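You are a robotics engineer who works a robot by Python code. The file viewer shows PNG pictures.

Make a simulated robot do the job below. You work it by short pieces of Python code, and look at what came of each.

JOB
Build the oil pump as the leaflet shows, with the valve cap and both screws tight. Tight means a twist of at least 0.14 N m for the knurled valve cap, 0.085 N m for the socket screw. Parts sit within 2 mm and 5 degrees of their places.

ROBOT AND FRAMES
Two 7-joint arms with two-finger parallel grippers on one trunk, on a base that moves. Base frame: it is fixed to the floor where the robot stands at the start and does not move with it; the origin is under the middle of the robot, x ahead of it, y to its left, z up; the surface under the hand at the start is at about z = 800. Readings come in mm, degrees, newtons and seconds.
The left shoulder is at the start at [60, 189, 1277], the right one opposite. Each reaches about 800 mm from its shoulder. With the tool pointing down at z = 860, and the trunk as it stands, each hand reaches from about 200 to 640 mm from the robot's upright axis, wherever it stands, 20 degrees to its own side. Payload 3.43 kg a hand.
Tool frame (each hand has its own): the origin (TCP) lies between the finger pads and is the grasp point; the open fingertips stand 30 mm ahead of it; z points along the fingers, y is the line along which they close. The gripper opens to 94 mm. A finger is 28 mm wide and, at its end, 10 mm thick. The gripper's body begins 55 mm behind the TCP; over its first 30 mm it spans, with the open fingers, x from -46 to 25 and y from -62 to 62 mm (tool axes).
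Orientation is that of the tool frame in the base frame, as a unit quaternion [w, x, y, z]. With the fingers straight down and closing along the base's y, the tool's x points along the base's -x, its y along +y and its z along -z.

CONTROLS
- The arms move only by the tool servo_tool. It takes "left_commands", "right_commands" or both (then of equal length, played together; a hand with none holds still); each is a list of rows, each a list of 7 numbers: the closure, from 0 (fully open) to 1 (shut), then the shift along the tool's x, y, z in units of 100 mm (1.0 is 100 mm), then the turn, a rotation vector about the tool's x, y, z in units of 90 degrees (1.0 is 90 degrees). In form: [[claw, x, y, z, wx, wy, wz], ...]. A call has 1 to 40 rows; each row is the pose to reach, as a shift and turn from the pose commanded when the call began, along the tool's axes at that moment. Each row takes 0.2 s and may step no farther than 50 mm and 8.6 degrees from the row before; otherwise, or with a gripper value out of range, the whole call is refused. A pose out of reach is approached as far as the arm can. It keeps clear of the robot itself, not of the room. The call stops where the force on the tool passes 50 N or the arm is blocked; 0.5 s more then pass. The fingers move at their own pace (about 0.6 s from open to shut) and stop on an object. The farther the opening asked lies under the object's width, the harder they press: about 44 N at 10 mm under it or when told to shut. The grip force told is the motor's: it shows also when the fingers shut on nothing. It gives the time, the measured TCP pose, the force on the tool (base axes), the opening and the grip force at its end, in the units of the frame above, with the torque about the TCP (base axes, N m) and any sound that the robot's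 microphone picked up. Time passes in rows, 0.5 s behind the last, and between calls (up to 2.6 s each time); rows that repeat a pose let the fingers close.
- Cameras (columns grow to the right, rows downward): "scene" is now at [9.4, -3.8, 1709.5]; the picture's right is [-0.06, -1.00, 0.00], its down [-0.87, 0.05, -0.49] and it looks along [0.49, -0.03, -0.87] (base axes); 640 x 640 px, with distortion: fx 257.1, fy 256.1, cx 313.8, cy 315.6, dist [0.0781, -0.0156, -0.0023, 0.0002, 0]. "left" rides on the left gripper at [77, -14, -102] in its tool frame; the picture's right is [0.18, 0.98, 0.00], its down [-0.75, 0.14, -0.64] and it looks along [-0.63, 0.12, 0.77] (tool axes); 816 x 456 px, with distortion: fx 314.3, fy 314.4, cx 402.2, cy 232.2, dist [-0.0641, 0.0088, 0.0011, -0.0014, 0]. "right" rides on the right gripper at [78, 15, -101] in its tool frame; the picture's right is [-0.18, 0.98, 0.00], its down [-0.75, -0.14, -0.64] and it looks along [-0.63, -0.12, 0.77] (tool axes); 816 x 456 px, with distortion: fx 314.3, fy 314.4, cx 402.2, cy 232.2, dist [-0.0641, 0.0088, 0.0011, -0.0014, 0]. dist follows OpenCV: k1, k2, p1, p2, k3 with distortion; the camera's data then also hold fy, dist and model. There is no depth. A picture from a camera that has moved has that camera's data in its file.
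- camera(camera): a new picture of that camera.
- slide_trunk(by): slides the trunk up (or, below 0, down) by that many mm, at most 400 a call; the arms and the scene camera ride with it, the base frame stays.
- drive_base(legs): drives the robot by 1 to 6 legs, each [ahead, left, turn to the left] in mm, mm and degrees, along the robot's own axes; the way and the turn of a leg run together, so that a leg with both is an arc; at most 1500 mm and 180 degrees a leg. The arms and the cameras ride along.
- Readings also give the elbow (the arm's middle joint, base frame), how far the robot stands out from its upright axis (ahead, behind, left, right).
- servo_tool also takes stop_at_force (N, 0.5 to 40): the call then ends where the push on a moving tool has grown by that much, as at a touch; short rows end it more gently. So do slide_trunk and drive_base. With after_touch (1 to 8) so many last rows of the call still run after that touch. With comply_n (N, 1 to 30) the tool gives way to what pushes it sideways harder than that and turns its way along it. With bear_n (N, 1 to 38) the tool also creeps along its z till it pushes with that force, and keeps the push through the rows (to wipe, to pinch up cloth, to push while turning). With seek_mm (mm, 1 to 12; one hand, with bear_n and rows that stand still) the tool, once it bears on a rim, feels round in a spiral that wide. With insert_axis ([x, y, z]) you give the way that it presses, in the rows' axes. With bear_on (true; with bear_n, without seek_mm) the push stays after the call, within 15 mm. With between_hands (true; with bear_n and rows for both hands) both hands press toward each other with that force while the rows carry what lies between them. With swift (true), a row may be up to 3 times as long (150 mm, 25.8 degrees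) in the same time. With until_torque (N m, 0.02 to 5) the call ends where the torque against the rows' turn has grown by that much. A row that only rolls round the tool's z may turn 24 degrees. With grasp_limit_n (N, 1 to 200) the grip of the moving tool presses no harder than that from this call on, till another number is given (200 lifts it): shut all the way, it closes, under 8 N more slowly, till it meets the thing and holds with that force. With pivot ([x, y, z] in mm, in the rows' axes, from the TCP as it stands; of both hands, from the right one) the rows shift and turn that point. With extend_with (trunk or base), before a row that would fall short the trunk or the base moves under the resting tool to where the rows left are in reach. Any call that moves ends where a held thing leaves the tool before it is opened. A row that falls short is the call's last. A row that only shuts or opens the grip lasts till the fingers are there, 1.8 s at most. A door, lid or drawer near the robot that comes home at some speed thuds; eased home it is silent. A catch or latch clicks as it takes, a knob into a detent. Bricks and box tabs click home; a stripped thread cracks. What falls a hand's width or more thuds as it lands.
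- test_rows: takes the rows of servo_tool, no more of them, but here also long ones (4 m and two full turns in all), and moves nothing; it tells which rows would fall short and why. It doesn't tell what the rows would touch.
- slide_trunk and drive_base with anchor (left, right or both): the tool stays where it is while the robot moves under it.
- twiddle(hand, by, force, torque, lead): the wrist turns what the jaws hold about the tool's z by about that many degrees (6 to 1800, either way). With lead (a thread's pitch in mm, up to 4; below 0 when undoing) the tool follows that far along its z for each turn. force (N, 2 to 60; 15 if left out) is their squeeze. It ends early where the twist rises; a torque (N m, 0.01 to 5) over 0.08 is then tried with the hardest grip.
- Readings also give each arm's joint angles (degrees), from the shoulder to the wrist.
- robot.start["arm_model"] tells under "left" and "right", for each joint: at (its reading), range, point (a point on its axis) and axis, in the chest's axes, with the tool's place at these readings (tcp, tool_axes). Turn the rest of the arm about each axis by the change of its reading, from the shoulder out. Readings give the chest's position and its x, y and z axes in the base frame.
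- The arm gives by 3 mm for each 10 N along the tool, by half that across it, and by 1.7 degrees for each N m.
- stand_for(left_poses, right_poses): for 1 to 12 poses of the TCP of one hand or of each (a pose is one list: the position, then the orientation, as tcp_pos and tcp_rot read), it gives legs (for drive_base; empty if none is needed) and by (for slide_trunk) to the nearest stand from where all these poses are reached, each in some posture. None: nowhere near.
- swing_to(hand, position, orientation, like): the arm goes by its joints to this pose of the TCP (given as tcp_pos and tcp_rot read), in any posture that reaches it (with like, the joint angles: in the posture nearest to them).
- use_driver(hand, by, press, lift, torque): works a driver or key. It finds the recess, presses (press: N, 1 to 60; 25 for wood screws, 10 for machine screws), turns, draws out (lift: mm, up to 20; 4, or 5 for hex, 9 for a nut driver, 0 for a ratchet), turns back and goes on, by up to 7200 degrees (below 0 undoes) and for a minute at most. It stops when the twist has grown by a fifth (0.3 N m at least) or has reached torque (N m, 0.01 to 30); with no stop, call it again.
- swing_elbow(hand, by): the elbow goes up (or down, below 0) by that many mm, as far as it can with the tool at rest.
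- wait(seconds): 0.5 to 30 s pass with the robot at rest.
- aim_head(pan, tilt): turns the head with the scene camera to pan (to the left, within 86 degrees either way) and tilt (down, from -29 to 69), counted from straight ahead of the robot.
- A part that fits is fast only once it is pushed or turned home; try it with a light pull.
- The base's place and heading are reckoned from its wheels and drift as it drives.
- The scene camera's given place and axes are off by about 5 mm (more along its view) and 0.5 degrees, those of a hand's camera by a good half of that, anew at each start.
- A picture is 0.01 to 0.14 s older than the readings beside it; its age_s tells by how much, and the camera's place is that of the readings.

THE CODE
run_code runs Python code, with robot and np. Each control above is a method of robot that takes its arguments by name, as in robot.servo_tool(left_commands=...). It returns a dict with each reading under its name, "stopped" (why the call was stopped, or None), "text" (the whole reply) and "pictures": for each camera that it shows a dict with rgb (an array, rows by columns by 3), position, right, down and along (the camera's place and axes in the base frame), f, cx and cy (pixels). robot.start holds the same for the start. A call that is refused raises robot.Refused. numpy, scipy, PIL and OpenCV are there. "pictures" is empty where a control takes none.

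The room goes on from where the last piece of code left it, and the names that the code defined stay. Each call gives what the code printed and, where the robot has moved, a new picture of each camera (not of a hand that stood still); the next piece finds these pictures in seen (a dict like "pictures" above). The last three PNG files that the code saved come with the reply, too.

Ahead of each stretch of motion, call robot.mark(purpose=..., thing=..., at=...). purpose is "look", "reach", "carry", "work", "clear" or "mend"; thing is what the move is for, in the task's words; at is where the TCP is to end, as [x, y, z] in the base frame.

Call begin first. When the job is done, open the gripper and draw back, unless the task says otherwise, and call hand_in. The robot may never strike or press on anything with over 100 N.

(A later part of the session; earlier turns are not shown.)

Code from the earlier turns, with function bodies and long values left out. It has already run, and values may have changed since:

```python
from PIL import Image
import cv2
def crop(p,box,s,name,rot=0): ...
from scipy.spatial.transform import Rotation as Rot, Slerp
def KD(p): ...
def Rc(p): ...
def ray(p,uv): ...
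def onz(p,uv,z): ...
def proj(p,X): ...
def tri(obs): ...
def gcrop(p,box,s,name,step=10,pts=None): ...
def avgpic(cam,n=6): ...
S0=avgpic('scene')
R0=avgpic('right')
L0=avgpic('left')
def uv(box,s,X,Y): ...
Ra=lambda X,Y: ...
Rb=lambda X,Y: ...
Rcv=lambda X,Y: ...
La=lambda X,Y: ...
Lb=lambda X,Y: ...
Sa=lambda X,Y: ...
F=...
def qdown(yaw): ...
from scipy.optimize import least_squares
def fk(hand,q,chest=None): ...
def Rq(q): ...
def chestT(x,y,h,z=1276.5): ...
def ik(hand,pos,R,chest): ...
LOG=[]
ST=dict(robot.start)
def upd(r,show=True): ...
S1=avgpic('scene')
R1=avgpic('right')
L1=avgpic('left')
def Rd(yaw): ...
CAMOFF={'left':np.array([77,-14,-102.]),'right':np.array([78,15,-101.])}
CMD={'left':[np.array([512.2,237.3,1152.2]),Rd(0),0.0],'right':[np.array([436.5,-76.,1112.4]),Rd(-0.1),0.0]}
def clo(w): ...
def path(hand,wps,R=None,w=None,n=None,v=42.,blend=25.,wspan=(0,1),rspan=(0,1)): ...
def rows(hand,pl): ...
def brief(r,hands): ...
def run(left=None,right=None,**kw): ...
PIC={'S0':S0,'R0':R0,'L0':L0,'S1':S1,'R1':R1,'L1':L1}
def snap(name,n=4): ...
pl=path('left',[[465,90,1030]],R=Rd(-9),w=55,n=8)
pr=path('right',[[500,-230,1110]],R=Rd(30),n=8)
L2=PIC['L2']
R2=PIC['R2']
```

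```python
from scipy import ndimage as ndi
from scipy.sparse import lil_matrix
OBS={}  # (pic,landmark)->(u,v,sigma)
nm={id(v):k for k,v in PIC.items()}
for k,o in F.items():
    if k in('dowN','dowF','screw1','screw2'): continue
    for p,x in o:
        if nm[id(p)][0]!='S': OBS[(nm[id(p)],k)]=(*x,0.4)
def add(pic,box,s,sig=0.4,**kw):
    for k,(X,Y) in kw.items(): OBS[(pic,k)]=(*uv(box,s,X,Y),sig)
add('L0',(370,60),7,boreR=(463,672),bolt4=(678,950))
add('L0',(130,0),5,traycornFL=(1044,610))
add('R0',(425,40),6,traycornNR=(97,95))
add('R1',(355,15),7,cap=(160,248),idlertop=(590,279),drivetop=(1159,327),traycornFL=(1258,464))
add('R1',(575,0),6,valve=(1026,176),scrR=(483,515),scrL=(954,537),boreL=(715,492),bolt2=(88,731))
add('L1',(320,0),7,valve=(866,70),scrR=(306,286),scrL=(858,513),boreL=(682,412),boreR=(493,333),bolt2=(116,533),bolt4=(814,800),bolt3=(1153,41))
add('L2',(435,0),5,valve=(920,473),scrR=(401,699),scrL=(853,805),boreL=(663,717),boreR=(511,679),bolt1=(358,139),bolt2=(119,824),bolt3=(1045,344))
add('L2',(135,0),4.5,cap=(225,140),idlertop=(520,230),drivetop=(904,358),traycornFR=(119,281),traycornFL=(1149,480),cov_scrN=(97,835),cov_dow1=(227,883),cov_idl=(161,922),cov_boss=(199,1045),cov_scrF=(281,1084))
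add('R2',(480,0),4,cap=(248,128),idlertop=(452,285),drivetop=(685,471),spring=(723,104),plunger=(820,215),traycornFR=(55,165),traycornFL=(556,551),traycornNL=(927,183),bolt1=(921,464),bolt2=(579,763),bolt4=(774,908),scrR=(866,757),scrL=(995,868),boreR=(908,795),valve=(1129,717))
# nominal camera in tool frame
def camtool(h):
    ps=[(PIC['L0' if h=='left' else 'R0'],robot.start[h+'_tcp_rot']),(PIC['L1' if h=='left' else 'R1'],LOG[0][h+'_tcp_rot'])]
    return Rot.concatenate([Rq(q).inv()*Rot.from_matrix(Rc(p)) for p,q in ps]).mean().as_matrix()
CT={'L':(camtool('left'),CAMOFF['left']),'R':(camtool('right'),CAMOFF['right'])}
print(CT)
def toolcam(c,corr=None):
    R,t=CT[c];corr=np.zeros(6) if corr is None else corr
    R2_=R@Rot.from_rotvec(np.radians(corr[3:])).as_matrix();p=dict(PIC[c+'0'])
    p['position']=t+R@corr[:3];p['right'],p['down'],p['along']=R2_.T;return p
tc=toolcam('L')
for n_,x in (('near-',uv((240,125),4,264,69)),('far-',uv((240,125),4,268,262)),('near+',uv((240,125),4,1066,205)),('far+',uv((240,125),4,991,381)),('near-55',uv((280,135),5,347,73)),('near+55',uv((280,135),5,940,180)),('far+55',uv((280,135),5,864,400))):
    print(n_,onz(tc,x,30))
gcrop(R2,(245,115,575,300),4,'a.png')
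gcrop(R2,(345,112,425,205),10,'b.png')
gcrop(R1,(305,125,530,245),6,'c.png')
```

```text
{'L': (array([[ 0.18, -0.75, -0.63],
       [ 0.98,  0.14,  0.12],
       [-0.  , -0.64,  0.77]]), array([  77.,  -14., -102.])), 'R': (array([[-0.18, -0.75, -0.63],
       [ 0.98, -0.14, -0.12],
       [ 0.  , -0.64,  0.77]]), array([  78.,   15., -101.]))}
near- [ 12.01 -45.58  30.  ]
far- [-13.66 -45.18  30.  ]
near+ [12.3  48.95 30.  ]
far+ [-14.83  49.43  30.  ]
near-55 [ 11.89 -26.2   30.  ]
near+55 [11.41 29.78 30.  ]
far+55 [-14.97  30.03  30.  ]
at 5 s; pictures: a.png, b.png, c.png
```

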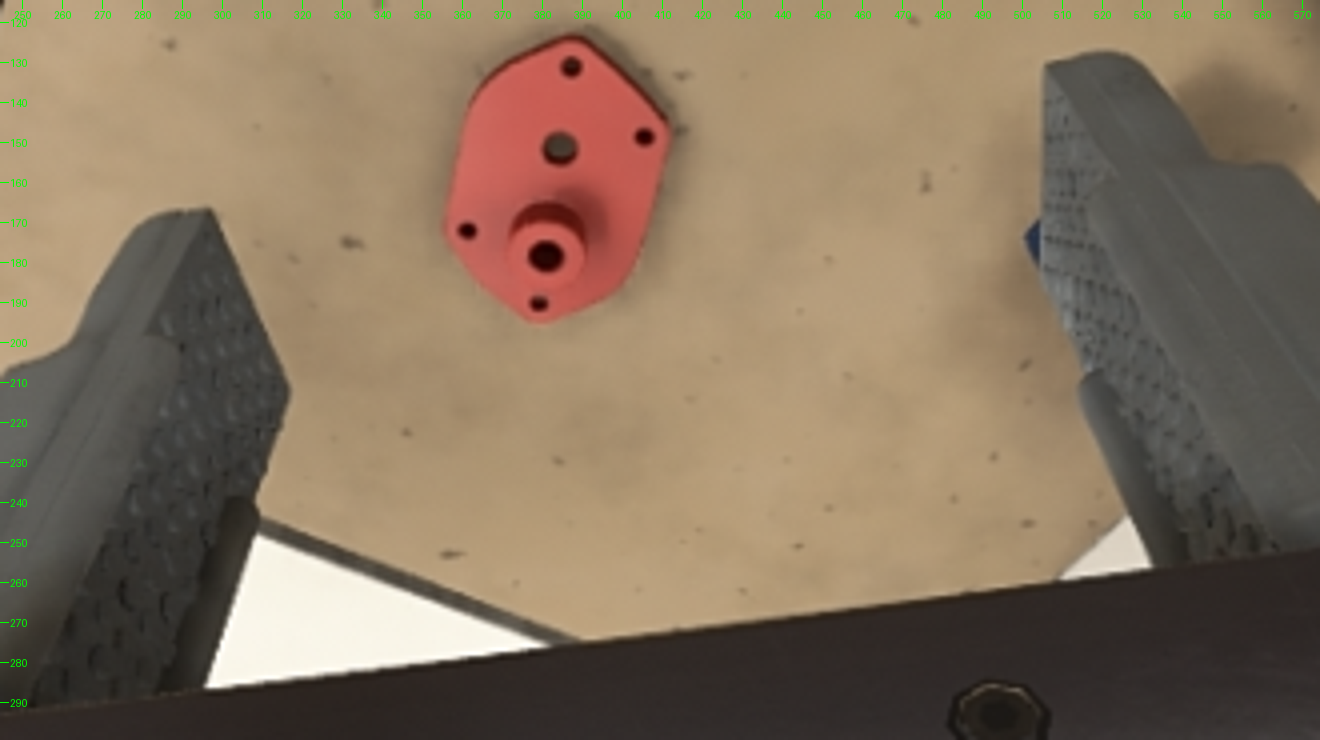

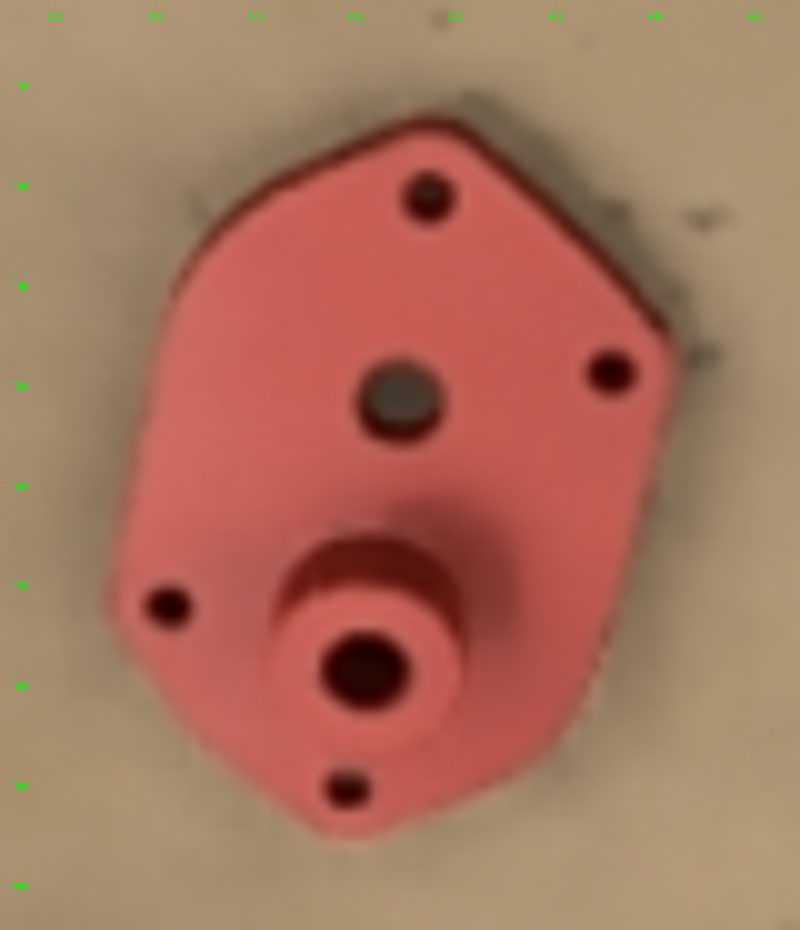

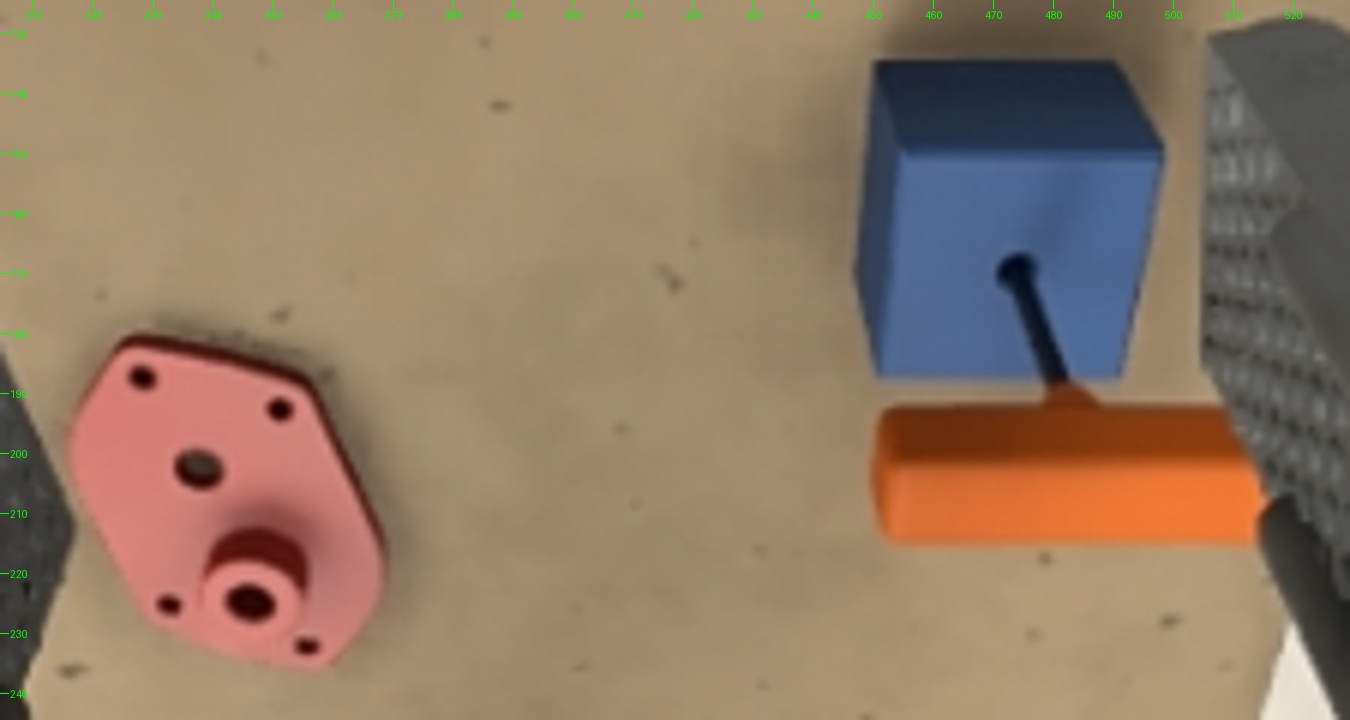

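```python
add('R2',(345,112),10,0.3,cov_scrN=(429,197),cov_dow1=(611,372),cov_idl=(400,401),cov_dow2=(169,607),cov_boss=(365,671),cov_scrF=(347,790))
add('R1',(305,125),6,0.3,cov_scrN=(142,377),cov_dow1=(280,409),cov_idl=(199,469),cov_dow2=(169,604),cov_boss=(250,602),cov_scrF=(307,646))
FING={'L':[(1,-46.85,uv((240,125),4,264,69),.5),(1,46.85,uv((240,125),4,1066,205),.5),(-1,46.85,uv((240,125),4,991,381),1.),(-1,-46.85,uv((240,125),4,268,268),2.),(1,-27.4,uv((280,135),5,347,73),.7),(-1,27.4,uv((280,135),5,864,400),1.5)],
      'R':[(1,-47.05,uv((245,115),4,211,208),.5),(1,47.05,uv((245,115),4,1044,65),.5),(-1,-47.05,uv((245,115),4,291,390),.7),(-1,47.05,uv((245,115),4,1040,275),1.5)]}
def vproj(X,pos,R):
    Xc=np.einsum('ni,nij->nj',X-pos,R);x=Xc[:,0]/Xc[:,2];y=Xc[:,1]/Xc[:,2];r2=x*x+y*y
    k1,k2,p1,p2=-0.0641,0.0088,0.0011,-0.0014
    g=1+k1*r2+k2*r2*r2
    return np.stack([314.3*(x*g+2*p1*x*y+p2*(r2+2*x*x))+402.2,314.4*(y*g+p1*(r2+2*y*y)+2*p2*x*y)+232.2],1)
LM={};MOUNT={'L':np.zeros(6),'R':np.zeros(6)};DP={};ODO=np.zeros(3);ZT=[795.];CP={}
PIXOFF=np.zeros(2)
SAMEZ=[('scrR','scrL'),('scrR','valve'),('boreL','boreR'),('bolt1','bolt2'),('bolt1','bolt3'),('bolt1','bolt4'),('cov_scrN','cov_scrF'),('cov_dow1','cov_dow2'),('cov_idl','cov_dow1')]
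def campose(name,mount,dp,odo):
    p=PIC[name]
    if '_R' not in p: p['_R']=Rc(p)
    R=p['_R'];t=p['position']+R@mount[:3]+dp[:3]
    R=Rot.from_rotvec(np.radians(dp[3:])).as_matrix()@R@Rot.from_rotvec(np.radians(mount[3:])).as_matrix()
    if name[1:]=='0':
        Z=Rot.from_euler('z',odo[2],degrees=True).as_matrix();t=Z@t+[odo[0],odo[1],0];R=Z@R
    return t,R
def mkcp(name):
    t,R=campose(name,MOUNT[name[0]],DP.get(name,np.zeros(6)),ODO)
    p=dict(PIC[name]);p['position']=t;p['right'],p['down'],p['along']=R.T;CP[name]=p;return p
def ba(verbose=True,sp=0.5,sr=0.12):
    global ODO
    cnt={}
    for (p,l) in OBS: cnt[l]=cnt.get(l,0)+1
    ob=[(p,l,v) for (p,l),v in OBS.items() if cnt[l]>1]
    pics=sorted({o[0] for o in ob});lms=sorted({o[1] for o in ob})
    for p in pics: mkcp(p)
    for l in lms:
        if l not in LM: LM[l]=tri([(CP[p],v[:2]) for p,l2,v in ob if l2==l])[0]
    pi=np.array([pics.index(o[0]) for o in ob]);ld={l:i for i,l in enumerate(lms)};li=np.array([ld[o[1]] for o in ob]);U=np.array([o[2] for o in ob])
    tb=np.array([i for i,l in enumerate(lms) if l.startswith('#')],int);sz=[(ld[a],ld[b]) for a,b in SAMEZ if a in ld and b in ld]
    nP,nL=len(pics),len(lms);o1=17;o2=o1+6*nP
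    x=np.r_[MOUNT['L'],MOUNT['R'],ODO,ZT[0],13.5,np.concatenate([DP.get(p,np.zeros(6)) for p in pics]),np.concatenate([LM[l] for l in lms])]
    def f(x):
        m={'L':x[:6],'R':x[6:12]};dp=x[o1:o2].reshape(-1,6);X=x[o2:].reshape(-1,3)
        cs=[campose(p,m[p[0]],dp[i],x[12:15]) for i,p in enumerate(pics)]
        T=np.array([c[0] for c in cs]);R=np.array([c[1] for c in cs])
        r=[((vproj(X[li],T[pi],R[pi])-U[:,:2])/U[:,2:]).ravel(),(dp/np.r_[[sp]*3,[sr]*3]).ravel(),(X[tb,2]-x[15])/0.05,[(X[a,2]-X[b,2])/.3 for a,b in sz]]
        g=[x[:12]/np.tile([3,3,4,.35,.35,.35],2),x[12:15]/[3,3,.3],[(x[16]-13.5)/1.]]
        for c in 'LR':
            R0_,t=CT[c];Rm=R0_@Rot.from_rotvec(np.radians(m[c][3:])).as_matrix();tm=t+R0_@m[c][:3]
            Xf=np.array([[s*x[16],y,30] for s,y,_,_ in FING[c]]);n=len(Xf)
            g.append(((vproj(Xf,np.tile(tm,(n,1)),np.tile(Rm,(n,1,1)))-np.array([a[2] for a in FING[c]]))/np.array([[a[3]*1.5] for a in FING[c]])).ravel())
        return np.concatenate(r+g)
    no=2*len(ob)
    for it in range(7):
        r0=f(x);J=np.zeros((len(r0),len(x)));e=1e-4
        for j in range(o1):
            y=x.copy();y[j]+=e;J[:,j]=(f(y)-r0)/e
        for k in range(6):
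            y=x.copy();y[o1+k:o2:6]+=e;d=(f(y)-r0)/e
            J[np.arange(no),o1+6*np.repeat(pi,2)+k]=d[:no]
            J[no+6*np.arange(nP)+k,o1+6*np.arange(nP)+k]=d[no+6*np.arange(nP)+k]
        for k in range(3):
            y=x.copy();y[o2+k::3]+=e;d=(f(y)-r0)/e
            J[np.arange(no),o2+3*np.repeat(li,2)+k]=d[:no]
        b=no+6*nP
        J[b+np.arange(len(tb)),o2+3*tb+2]=1/0.05;b+=len(tb)
        for i,(a_,b_) in enumerate(sz): J[b+i,o2+3*a_+2]=1/.3;J[b+i,o2+3*b_+2]=-1/.3
        w=np.ones(len(r0));nr=np.linalg.norm(r0[:no].reshape(-1,2),axis=1)
        if it>0: w[:no]=np.repeat(1/np.sqrt(1+(nr/2)**2),2)
        from scipy.sparse import csr_matrix
        Jw=csr_matrix(J*w[:,None]);H=(Jw.T@Jw).toarray()+1e-7*np.eye(len(x))
        x=x-np.linalg.solve(H,Jw.T@(r0*w))
    r0=f(x);res=np.linalg.norm(r0[:no].reshape(-1,2),axis=1)*U[:,2]
    MOUNT['L']=x[:6];MOUNT['R']=x[6:12];ODO=x[12:15];ZT[0]=x[15]
    for i,p in enumerate(pics): DP[p]=x[o1+6*i:o1+6*i+6];mkcp(p)
    for i,l in enumerate(lms): LM[l]=x[o2+3*i:o2+3*i+3]
    for (p,l,v),e in zip(ob,res):
        if e>1.5 and l.startswith('#'): del OBS[(p,l)]
        elif e>1.0 and verbose and not l.startswith('#'): print('  big',p,l,round(e,2))
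    if verbose:
        print('mount',MOUNT,'odo',ODO,'zt',round(ZT[0],2),'a',round(x[16],2),'median res',np.median(res).round(3),len(ob))
        for i,p in enumerate(pics): print(' ',p,DP[p],(pi==i).sum())
ba()
for l,v in LM.items(): print(l,v)
def ortho(p,z,x0,x1,y0,y1,res):
    xs=np.arange(x1,x0,-res);ys=np.arange(y1,y0,-res)
    X,Y=np.meshgrid(xs,ys,indexing='ij');W=np.stack([X.ravel(),Y.ravel(),np.full(X.size,z)],1)
    R=Rc(p);Xc=(W-p['position'])@R
    ok=(Xc[:,2]>10)&(np.hypot(Xc[:,0],Xc[:,1])<2*Xc[:,2])
    u=vproj(W,p['position'][None],np.broadcast_to(R,(len(W),3,3)));u[~ok]=-10
    u=u.reshape(*X.shape,2).astype(np.float32)
    return cv2.remap(p['rgb'],u[...,0],u[...,1],cv2.INTER_CUBIC),xs,ys,u
ims=[ortho(CP[n],793,200,800,-350,550,1.5)[0] for n in ('L0','L1','L2','R0','R1','R2')]
Image.fromarray(np.hstack([np.vstack(ims[:3]),np.vstack(ims[3:])])).save('a.png')
```

```text
big R2 boreR 14.72
  big R2 valve 1.13
mount {'L': array([ 0.04, -1.74, -0.49, -0.17, -0.52, -0.02]), 'R': array([-0.69,  3.7 ,  5.49,  0.02, -0.11, -0.03])} odo [1.55 1.09 0.05] zt 795.0 a 13.36 median res 0.16 103
  L0 [-0.08 -0.2   0.04  0.02  0.05 -0.03] 23
  L1 [ 0.01 -0.14 -0.01 -0.05  0.01 -0.  ] 8
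  L2 [-0.21  0.41  0.24 -0.01 -0.08  0.02] 18
  R0 [ 0.12  0.23 -0.23  0.02  0.06  0.01] 18
  R1 [ 0.14  0.06 -0.06  0.   -0.07  0.03] 15
  R2 [ 0.02 -0.36  0.03 -0.05  0.02 -0.05] 21
bolt1 [415.1  177.99 808.8 ]
bolt2 [552.03 153.01 808.88]
bolt3 [440.33 319.69 808.81]
bolt4 [577.84 294.05 808.68]
boreL [506.31 251.22 842.82]
boreR [500.24 218.15 842.83]
cap [ 420.4  -101.14  826.8 ]
cov_boss [ 653.83 -207.53  821.33]
cov_dow1 [ 606.34 -187.52  805.62]
cov_dow2 [ 661.88 -235.7   805.69]
cov_idl [ 620.31 -213.63  805.6 ]
cov_scrF [ 683.4  -202.08  805.69]
cov_scrN [ 590.83 -218.95  805.71]
drivetop [445.81  36.86 881.54]
idlertop [432.33 -37.19 850.34]
plunger [376.12  65.06 826.94]
scrL [511.82 280.96 866.34]
scrR [495.41 188.59 866.3 ]
spring [366.85  13.49 831.18]
traycornFL [486.9   74.97 814.8 ]
traycornFR [ 447.4  -141.66  814.72]
traycornNL [355.08  99.47 813.58]
valve [451.29 266.74 866.33]
at 5 s; pictures: a.png
```

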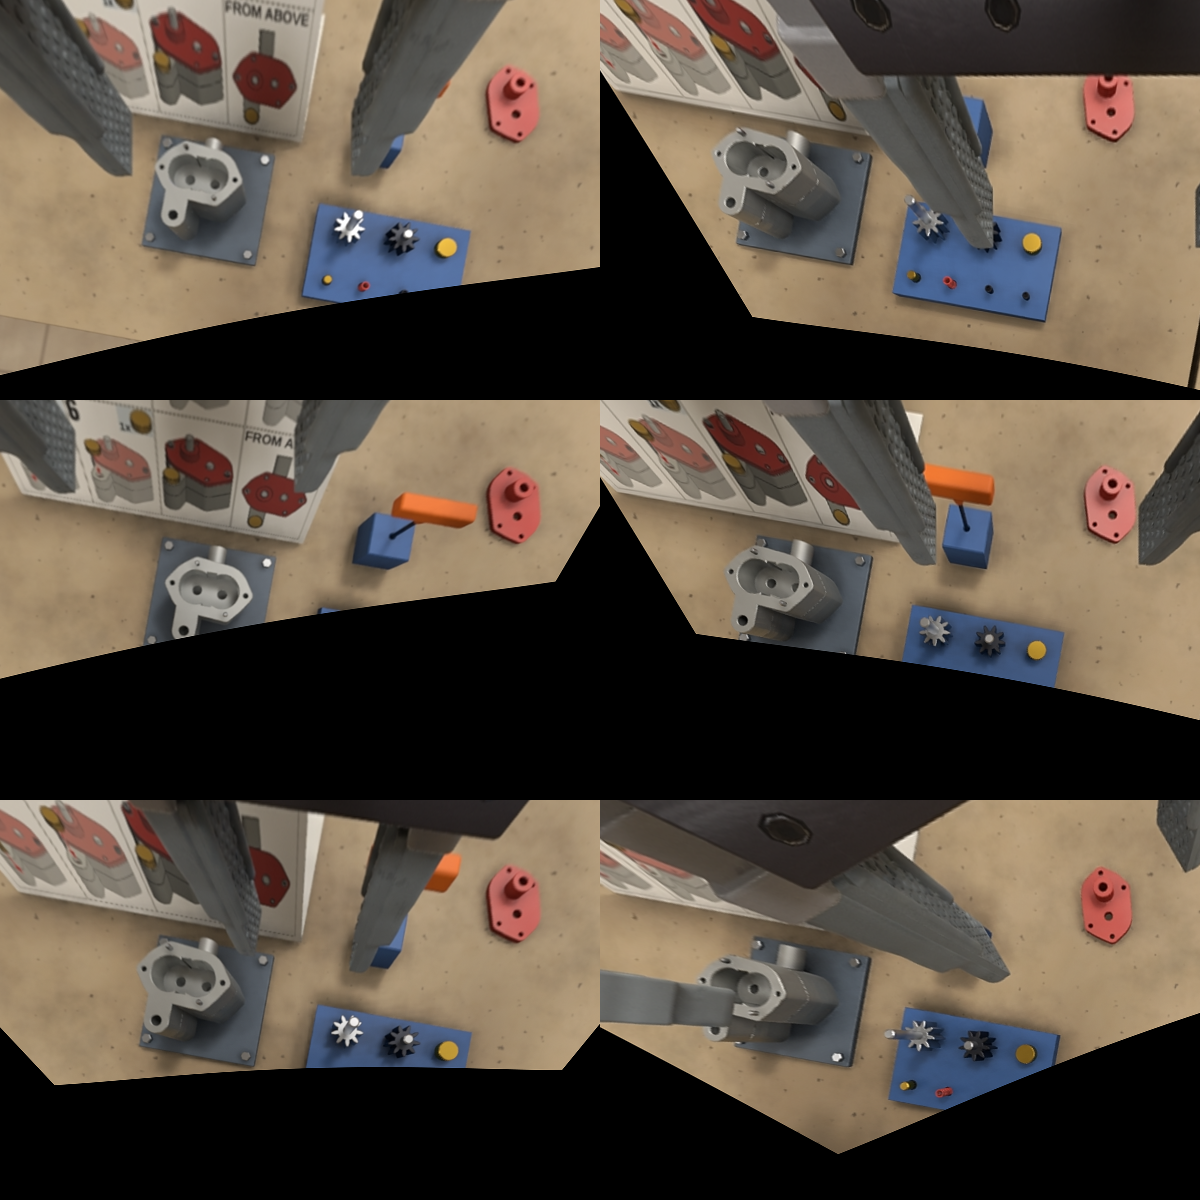

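```python
OBS[('R2','boreL')]=OBS.pop(('R2','boreR'));OBS.pop(('R2','valve'));ZT[0]=800.
DET={}
def detect(name):
    p=CP.get(name) or mkcp(name);res=0.6
    im,xs,ys,u=ortho(p,ZT[0],230,800,-300,600,res)
    f=im.astype(np.float32);g=np.log(f.mean(2)+5)
    s=cv2.GaussianBlur(f,(0,0),1.5);rg=s[...,0]/(s[...,1]+1);gb=s[...,1]/(s[...,2]+1)
    ok=(rg>1.07)&(rg<1.3)&(gb>1.17)&(gb<1.5)&(s.mean(2)>55)&(u[...,0]>2)&(u[...,0]<813)&(u[...,1]>2)&(u[...,1]<453)
    ok=ndi.distance_transform_edt(ok)*res>6
    d=cv2.GaussianBlur(g,(0,0),3.0/res)-cv2.GaussianBlur(g,(0,0),1.3/res)
    mx=(d==ndi.maximum_filter(d,11))&(d>0.02)&ok
    out=[]
    for i,j in zip(*np.nonzero(mx)):
        if min(i,j)<4 or i>len(xs)-5 or j>len(ys)-5: continue
        H=np.array([[d[i+2,j]+d[i-2,j]-2*d[i,j],(d[i+2,j+2]+d[i-2,j-2]-d[i+2,j-2]-d[i-2,j+2])/4],[0,d[i,j+2]+d[i,j-2]-2*d[i,j]]])/4;H[1,0]=H[0,1]
        ev=np.linalg.eigvalsh(-H)
        if ev[0]<0.3*ev[1]: continue
        o=-np.linalg.solve(H,np.array([d[i+2,j]-d[i-2,j],d[i,j+2]-d[i,j-2]])/4)
        X=np.array([xs[i]-o[0]*res,ys[j]-o[1]*res,ZT[0]]);px=proj(p,X)
        sc=np.linalg.norm(proj(p,X+[.7,.7,0])-px)
        out.append((px[0],px[1],float(np.hypot(0.2,sc*(0.1+0.005/d[i,j])))))
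    DET[name]=out;return out
NS=[0]
def match(name,tol=2.0):
    if name not in DET: detect(name)
    p=CP[name]
    for k in [k for k in OBS if k[0]==name and k[1][0]=='#']: del OBS[k]
    cnt={}
    for (a,l) in OBS:
        if l[0]=='#': cnt.setdefault(l,[]).append(a)
    for l,a in cnt.items():
        if len(a)==1: LM[l]=onz(CP[a[0]],OBS[(a[0],l)][:2],ZT[0])
    ks=list(cnt);A=np.array([LM[k][:2] for k in ks]).reshape(-1,2)
    B=np.array([onz(p,d[:2],ZT[0]) for d in DET[name]]).reshape(-1,3);sh=np.zeros(2)
    if len(A) and len(B):
        D=A[None]-B[:,None,:2];c=D[np.linalg.norm(D,axis=2)<6]
        if len(c)>2:
            sc=(np.linalg.norm(c[:,None]-c[None],axis=2)<1.).sum(1);sh=c[np.linalg.norm(c-c[sc.argmax()],axis=1)<1.].mean(0)
    n=0
    for d,X in zip(DET[name],B):
        e=np.linalg.norm(A-X[:2]-sh,axis=1) if len(A) else np.array([99])
        if e.min()<tol: OBS[(name,ks[e.argmin()])]=d;n+=1
        elif e.min()>4: NS[0]+=1;k='#%d'%NS[0];LM[k]=X;OBS[(name,k)]=d
    print(name,'specks',len(B),'matched',n,'shift',sh)
import time;t0=time.time()
for n in ('L2','R1','R2','L1','L0','R0'): match(n)
ba();print(time.time()-t0)
for l,v in LM.items():
    if l[0]!='#': print(l,v)
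def tcp_of(name):
    p=CP[name];tc=toolcam(name[0],MOUNT[name[0]])
    R=Rc(p)@Rc(tc).T;return p['position']-R@tc['position'],Rot.from_matrix(R)
def eul(R): return (R*Rd(0).inv()).as_euler('xyz',degrees=True)
for n in ('L1','L2','R1','R2'): t,R=tcp_of(n);print(n,t,eul(R))
```

```text
L2 specks 70 matched 0 shift [0. 0.]
R1 specks 63 matched 38 shift [-0.17  0.91]
R2 specks 75 matched 60 shift [-0.58  2.05]
L1 specks 61 matched 44 shift [-0.49 -2.39]
L0 specks 75 matched 56 shift [ 0.28 -0.28]
R0 specks 60 matched 41 shift [0.7  1.49]
mount {'L': array([-0.32, -1.93, -0.92, -0.24, -0.42,  0.08]), 'R': array([-0.75,  3.74,  5.54,  0.06, -0.08,  0.  ])} odo [1.18 0.94 0.06] zt 797.01 a 13.41 median res 0.074 436
  L0 [-0.22 -0.58 -0.04  0.04  0.02 -0.02] 80
  L1 [-0.08 -0.06  0.25 -0.08  0.03 -0.06] 56
  L2 [-0.24  0.47  0.12 -0.01 -0.04  0.04] 85
  R0 [ 0.25  0.61 -0.5   0.04  0.05 -0.  ] 59
  R1 [ 0.34  0.34  0.07  0.   -0.02  0.04] 72
  R2 [-0.06 -0.78  0.1   0.01  0.01 -0.02] 84
1.773897409439087
bolt1 [414.76 178.5  809.17]
bolt2 [551.72 153.54 809.22]
bolt3 [440.16 320.43 809.15]
bolt4 [577.75 294.75 809.08]
boreL [506.19 251.87 842.89]
boreR [500.12 218.71 842.91]
cap [ 420.13 -100.62  826.48]
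cov_boss [ 653.84 -207.12  820.65]
cov_dow1 [ 606.34 -187.09  804.87]
cov_dow2 [ 661.93 -235.28  804.93]
cov_idl [ 620.31 -213.21  804.85]
cov_scrF [ 683.47 -201.68  804.95]
cov_scrN [ 590.81 -218.55  804.95]
drivetop [445.48  37.26 881.77]
idlertop [432.04 -36.72 850.27]
plunger [375.73  65.54 827.2 ]
scrL [511.6  281.52 866.67]
scrR [495.13 189.04 866.61]
spring [366.47  14.01 831.28]
traycornFL [486.59  75.48 815.03]
traycornFR [ 447.17 -141.16  814.21]
traycornNL [354.68  99.96 813.94]
valve [451.14 267.33 866.6 ]
L1 [ 512.12  237.6  1152.47] [-0.08  0.12  0.  ]
L2 [ 463.35   89.16 1030.74] [-0.07  0.13 -8.77]
R1 [ 436.66  -75.53 1112.41] [ 0.01  0.04 -0.06]
R2 [ 499.35 -230.67 1110.57] [ 0.16 -0.16 30.09]
at 5 s; pictures: none, as the robot has not moved
```

```python
OFF={'left':np.array([1.6,0.8,-0.7]),'right':np.array([0.6,0.7,-0.6])}
def look(name,doba=True):
    snap(name);mkcp(name);match(name)
    if doba: ba(False)
    t,R=tcp_of(name);h='left' if name[0]=='L' else 'right'
    print(name,'true tcp',t,eul(R),'dp',DP.get(name),'cmd-true',CMD[h][0]-t,eul(CMD[h][1])-eul(R))
    return t,R
robot.mark(purpose='reach',thing='dark idler gear',at=[432,-37,870])
r=run(left=path('left',[np.array([432,-36.7,935])+OFF['left'],np.array([432,-36.7,893])+OFF['left']],R=Rd(-10),w=28,blend=35))
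look('L3')
gcrop(PIC['L3'],(250,60,560,300),4,'a.png',pts=proj(CP['L3'],[LM[k] for k in('idlertop','cap','drivetop')]))
```

```text
t 6.8 stopped: None
left pos [431.8, -37.3, 894.6] cmd [433.6 -35.9 892.3] eul [ 0.11  0.01 -9.64] F [0.2, 0.3, 0.6] M [-0.01, 0.01, 0.03] w 27.9 gf 0.1
  > left joints allow a turn about the tool's z of: [210.0, -130.0]
L3 tcp from cam [431.27 -37.49 893.82]
L3 specks 22 matched 22 shift [0.78 0.81]
L3 true tcp [431.55 -37.38 893.51] [ 0.13  0.07 -9.79] dp [ 0.37  0.27 -0.24  0.02 -0.06  0.05] cmd-true [ 2.05  1.48 -1.21] [-0.13 -0.07 -0.21]
at 7 s; pictures: scene, left, a.png
```

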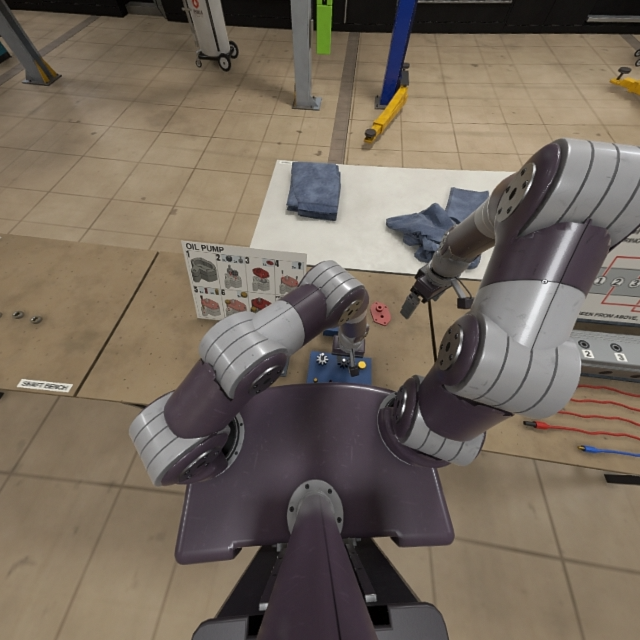

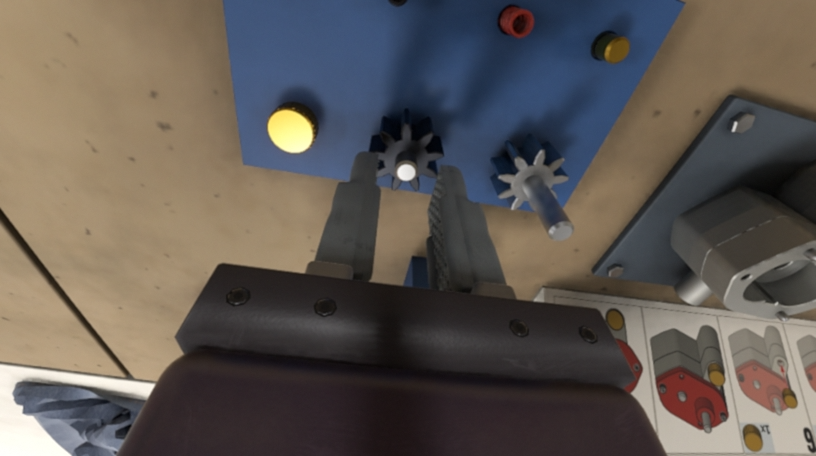

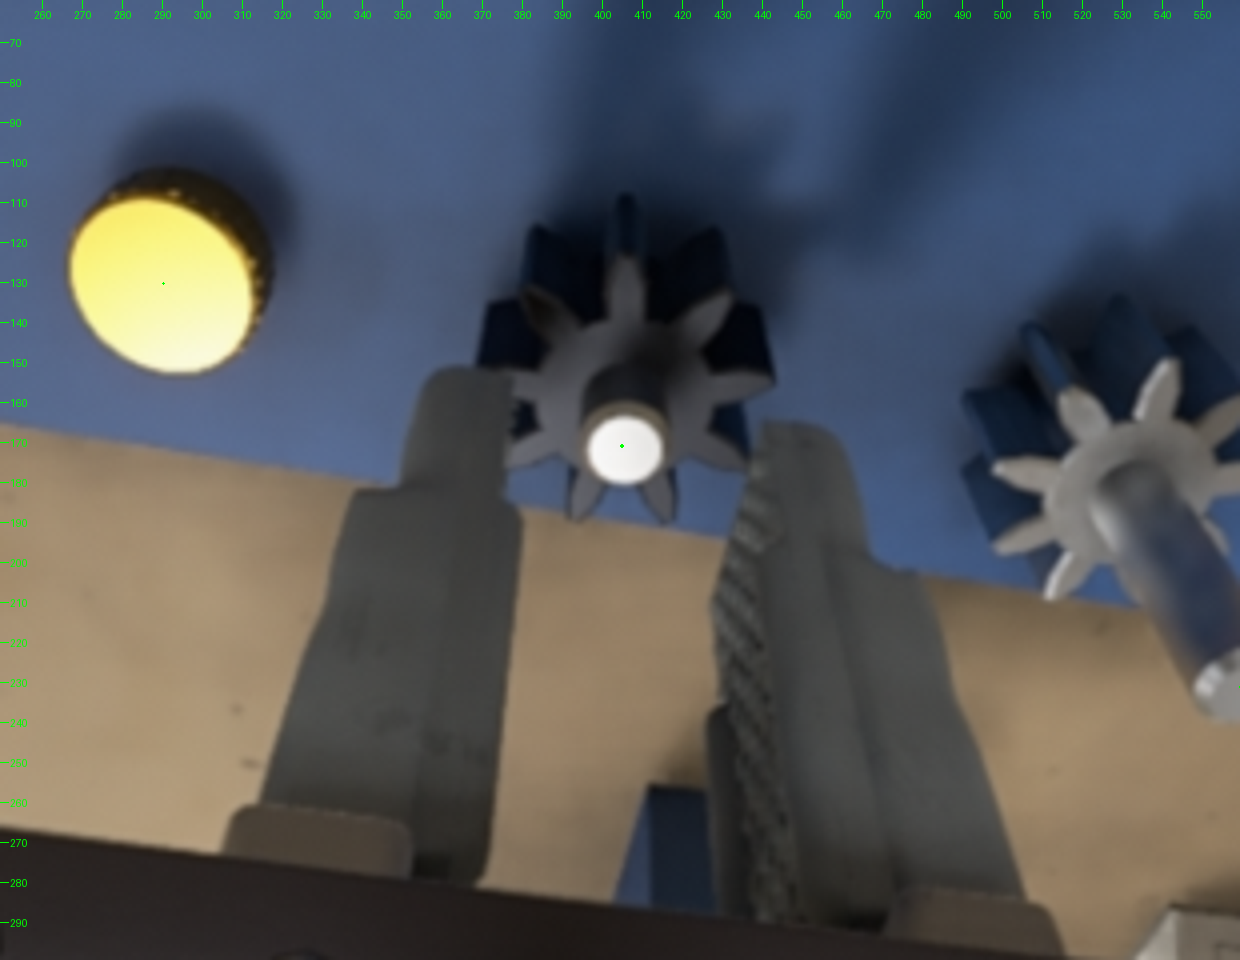

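```python
add('L3',(250,60),4,0.3,cap=(161,286),idlertop=(625,450))
FING['L']+= [(1,-13.95,uv((250,60),4,514,374),.7),(1,13.95,uv((250,60),4,762,422),.7),(-1,13.95,uv((250,60),4,711,605),1.5)]
gcrop(PIC['L3'],(480,120,600,250),9,'a.png')
gcrop(PIC['L3'],(375,0,695,80),4,'b.png')
gcrop(PIC['L3'],(585,85,816,335),4.5,'c.png',pts=proj(CP['L3'],[LM[k] for k in('bolt1','bolt2','scrR')]))
```

```text
at 7 s; pictures: a.png, b.png, c.png
```

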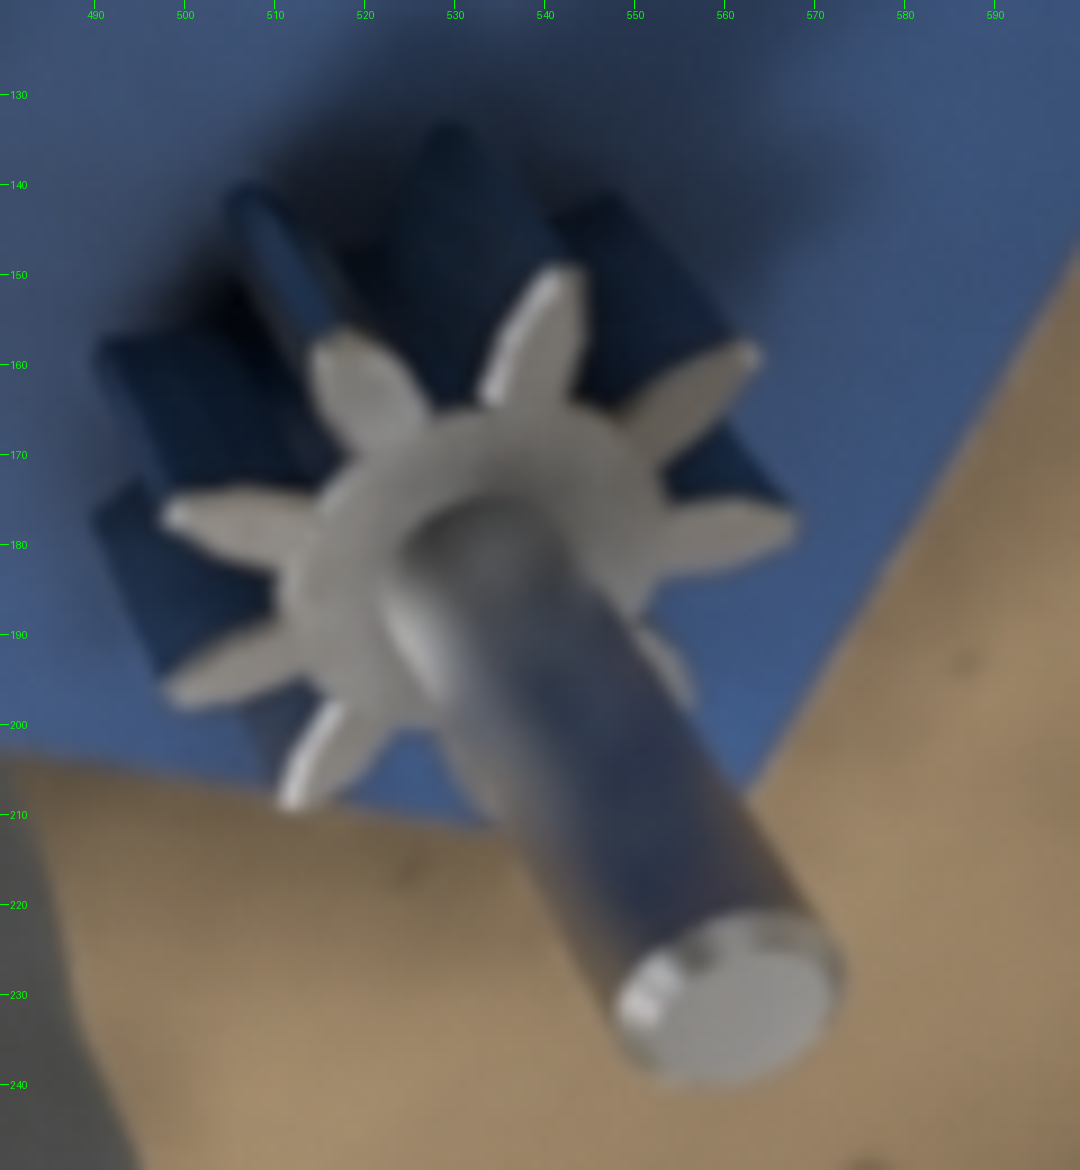

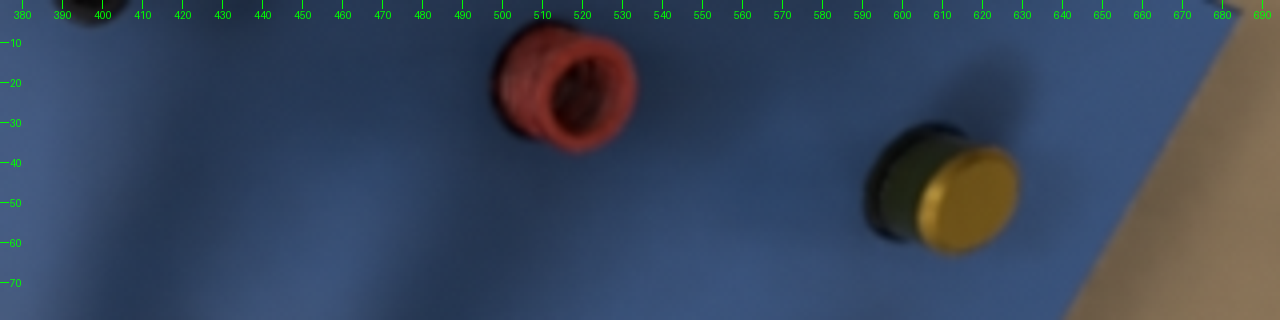

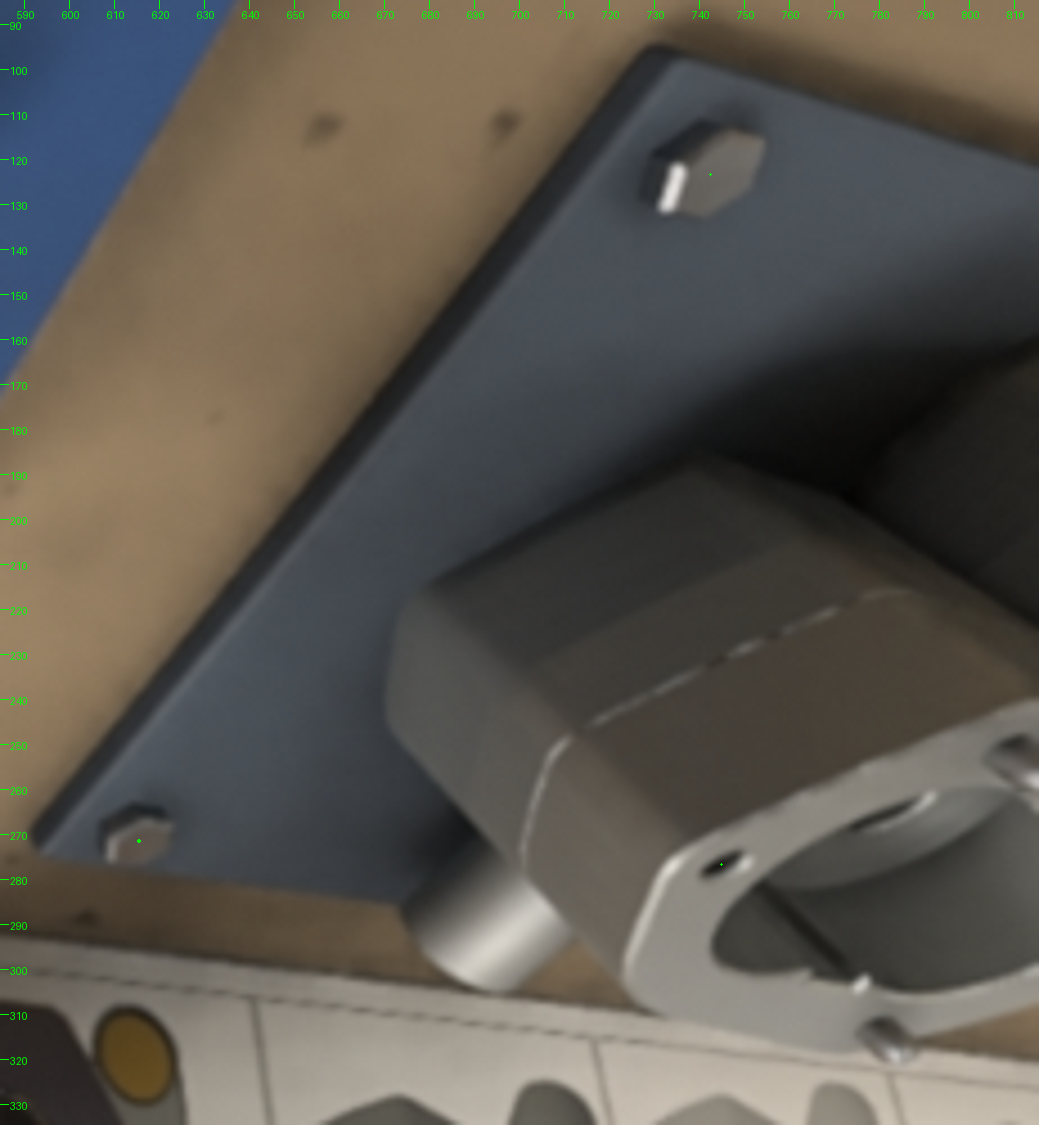

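```python
add('L3',(480,120),9,0.4,drivetop=(736,1015),d0=(566,266),d1=(760,348),d2=(797,522),d5=(292,809),d6=(168,697),d7=(162,514),d8=(326,341))
add('L3',(375,0),4,0.4,spring=(588,95),plunger=(971,201),traycornNL=(1241,12))
add('L3',(585,85),4.5,0.5,bolt1=(716,173),bolt2=(141,841),scrR=(726,864))
add('L3',(250,60),4,0.5,i0=(626,257),i1=(731,292),i2=(775,379),i3=(750,466),i4=(670,522),i5=(575,520),i8=(522,288))
add('R1',(355,15),7,0.4,d0=(1074,113),d1=(1168,131),d2=(1210,220),d4=(1113,391),d5=(1025,406),d6=(958,360),d7=(937,266),d8=(980,167),i0=(565,105),i1=(656,122),i2=(716,209),i3=(706,310),i4=(644,386),i5=(554,404),i6=(480,355),i7=(451,260),i8=(482,156))
add('L2',(135,0),4.5,0.4,d0=(939,174),d1=(1017,204),d2=(1056,280),d3=(1043,356),d4=(989,403),d7=(837,276),d8=(867,204),i0=(522,94),i1=(598,121),i2=(653,196),i3=(649,275),i4=(605,324),i5=(537,325),i6=(465,275),i7=(433,194),i8=(454,122))
add('R2',(480,0),4,0.5,d0=(650,351),d1=(668,386),d4=(570,487),d5=(532,471),d6=(527,428),d7=(553,378),d8=(601,350))
ba()
for g,top in(('i','idlertop'),('d','drivetop')):
    ks=[k for k in range(9) if g+str(k) in LM];A=np.array([LM[g+str(k)] for k in ks])
    def f(x): a=np.radians(x[3]-40*np.array(ks));return np.r_[x[0]+x[2]*np.cos(a)-A[:,0],x[1]+x[2]*np.sin(a)-A[:,1]]
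    s=least_squares(f,[*LM[top][:2],20,180]);print(g,s.x,np.abs(s.fun).max(),A[:,2],LM[top])
for l,v in LM.items():
    if l[0]!='#' and len(l)>2: print(l,v)
t,R=tcp_of('L3');print(t,eul(R))
tc=toolcam('L',MOUNT['L'])
for s,y,x,_ in FING['L']: print(s,y,onz(tc,x,30))
```

```text
big R2 d7 1.02
mount {'L': array([-0.35, -2.02, -0.66, -0.26, -0.41,  0.07]), 'R': array([-0.65,  3.74,  5.51,  0.06, -0.11,  0.01])} odo [1.13 0.99 0.05] zt 797.07 a 13.42 median res 0.086 521
  L0 [-0.24 -0.6   0.07  0.03  0.04 -0.04] 80
  L1 [-0.16 -0.17  0.3  -0.09  0.05 -0.08] 56
  L2 [-0.33  0.36  0.32 -0.02 -0.01  0.02] 100
  L3 [ 0.28  0.14 -0.32  0.03 -0.09  0.05] 45
  R0 [ 0.27  0.63 -0.52  0.05  0.05  0.01] 59
  R1 [ 0.32  0.44  0.08 -0.   -0.01  0.03] 90
  R2 [-0.13 -0.8   0.08  0.02  0.02 -0.02] 91
i [431.71 -36.43  20.48 179.87] 0.5049446221655671 [837.1  838.26 837.23 838.42 838.49 837.42 839.91 839.56 837.56] [431.97 -36.6  850.97]
d [445.27  37.54  21.01 179.7 ] 0.46118890319820594 [837.75 837.38 836.84 838.18 837.4  837.55 837.31 837.92] [445.26  37.27 882.47]
bolt1 [414.53 178.38 809.41]
bolt2 [551.48 153.32 809.45]
bolt3 [440.11 320.05 809.38]
bolt4 [577.57 294.35 809.3 ]
boreL [506.11 251.61 842.95]
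boreR [500.03 218.46 842.96]
cap [ 420.01 -100.84  826.9 ]
cov_boss [ 653.57 -207.24  820.71]
cov_dow1 [ 606.09 -187.2   804.94]
cov_dow2 [ 661.65 -235.39  805.  ]
cov_idl [ 620.05 -213.32  804.92]
cov_scrF [ 683.18 -201.81  805.02]
cov_scrN [ 590.56 -218.64  805.03]
drivetop [445.26  37.27 882.47]
idlertop [431.97 -36.6  850.97]
plunger [375.71  65.42 827.32]
scrL [511.49 281.16 866.82]
scrR [494.92 188.85 866.78]
spring [366.44  14.19 831.5 ]
traycornFL [486.45  75.32 815.15]
traycornFR [ 446.99 -141.23  814.31]
traycornNL [354.82  99.77 813.81]
valve [451.08 267.01 866.75]
[431.51 -37.5  893.46] [ 0.14  0.04 -9.79]
1 -46.85 [ 13.54 -47.06  30.  ]
1 46.85 [13.47 47.06 30.  ]
-1 46.85 [-13.61  47.44  30.  ]
-1 -46.85 [-13.05 -46.85  30.  ]
1 -27.4 [ 13.35 -27.73  30.  ]
-1 27.4 [-13.7   28.15  30.  ]
1 -13.95 [ 13.78 -14.59  30.  ]
1 13.95 [13.03 14.53 30.  ]
-1 13.95 [-13.75  14.71  30.  ]
at 7 s; pictures: none, as the robot has not moved
```

```python
def rel(hand,d): return CMD[hand][0]+np.array(d,float)
def hold(pl,c,n=1): return pl+[(pl[-1][0],pl[-1][1],c)]*n
pl=hold(path('left',[rel('left',[0.3,1.0,-23.8])],w=24,n=4),1.0,1)
r=run(left=pl,grasp_limit_n=35)
look('L4')
gcrop(PIC['L4'],(330,90,490,260),6,'a.png',pts=proj(CP['L4'],[LM[k] for k in('idlertop','i0','i1','i8')]))
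```

```text
t 8.6 stopped: None
left pos [433.2, -37.3, 871.8] cmd [433.9 -34.9 868.5] eul [ 0.    0.   -9.76] F [-0.7, -1.1, 6.1] M [-0.02, 0.05, 0.02] w 11.0 gf 34.5
  > left joints allow a turn about the tool's z of: [210.0, -130.0]
L4 tcp from cam [434.16 -36.45 873.2 ]
L4 specks 24 matched 18 shift [-2.98  0.78]
L4 true tcp [433.07 -36.68 872.48] [-0.05  0.12 -9.88] dp [-0.87 -0.01 -0.54 -0.01  0.13 -0.11] cmd-true [ 0.83  1.78 -3.98] [ 0.05 -0.12 -0.12]
at 9 s; pictures: scene, left, a.png
```

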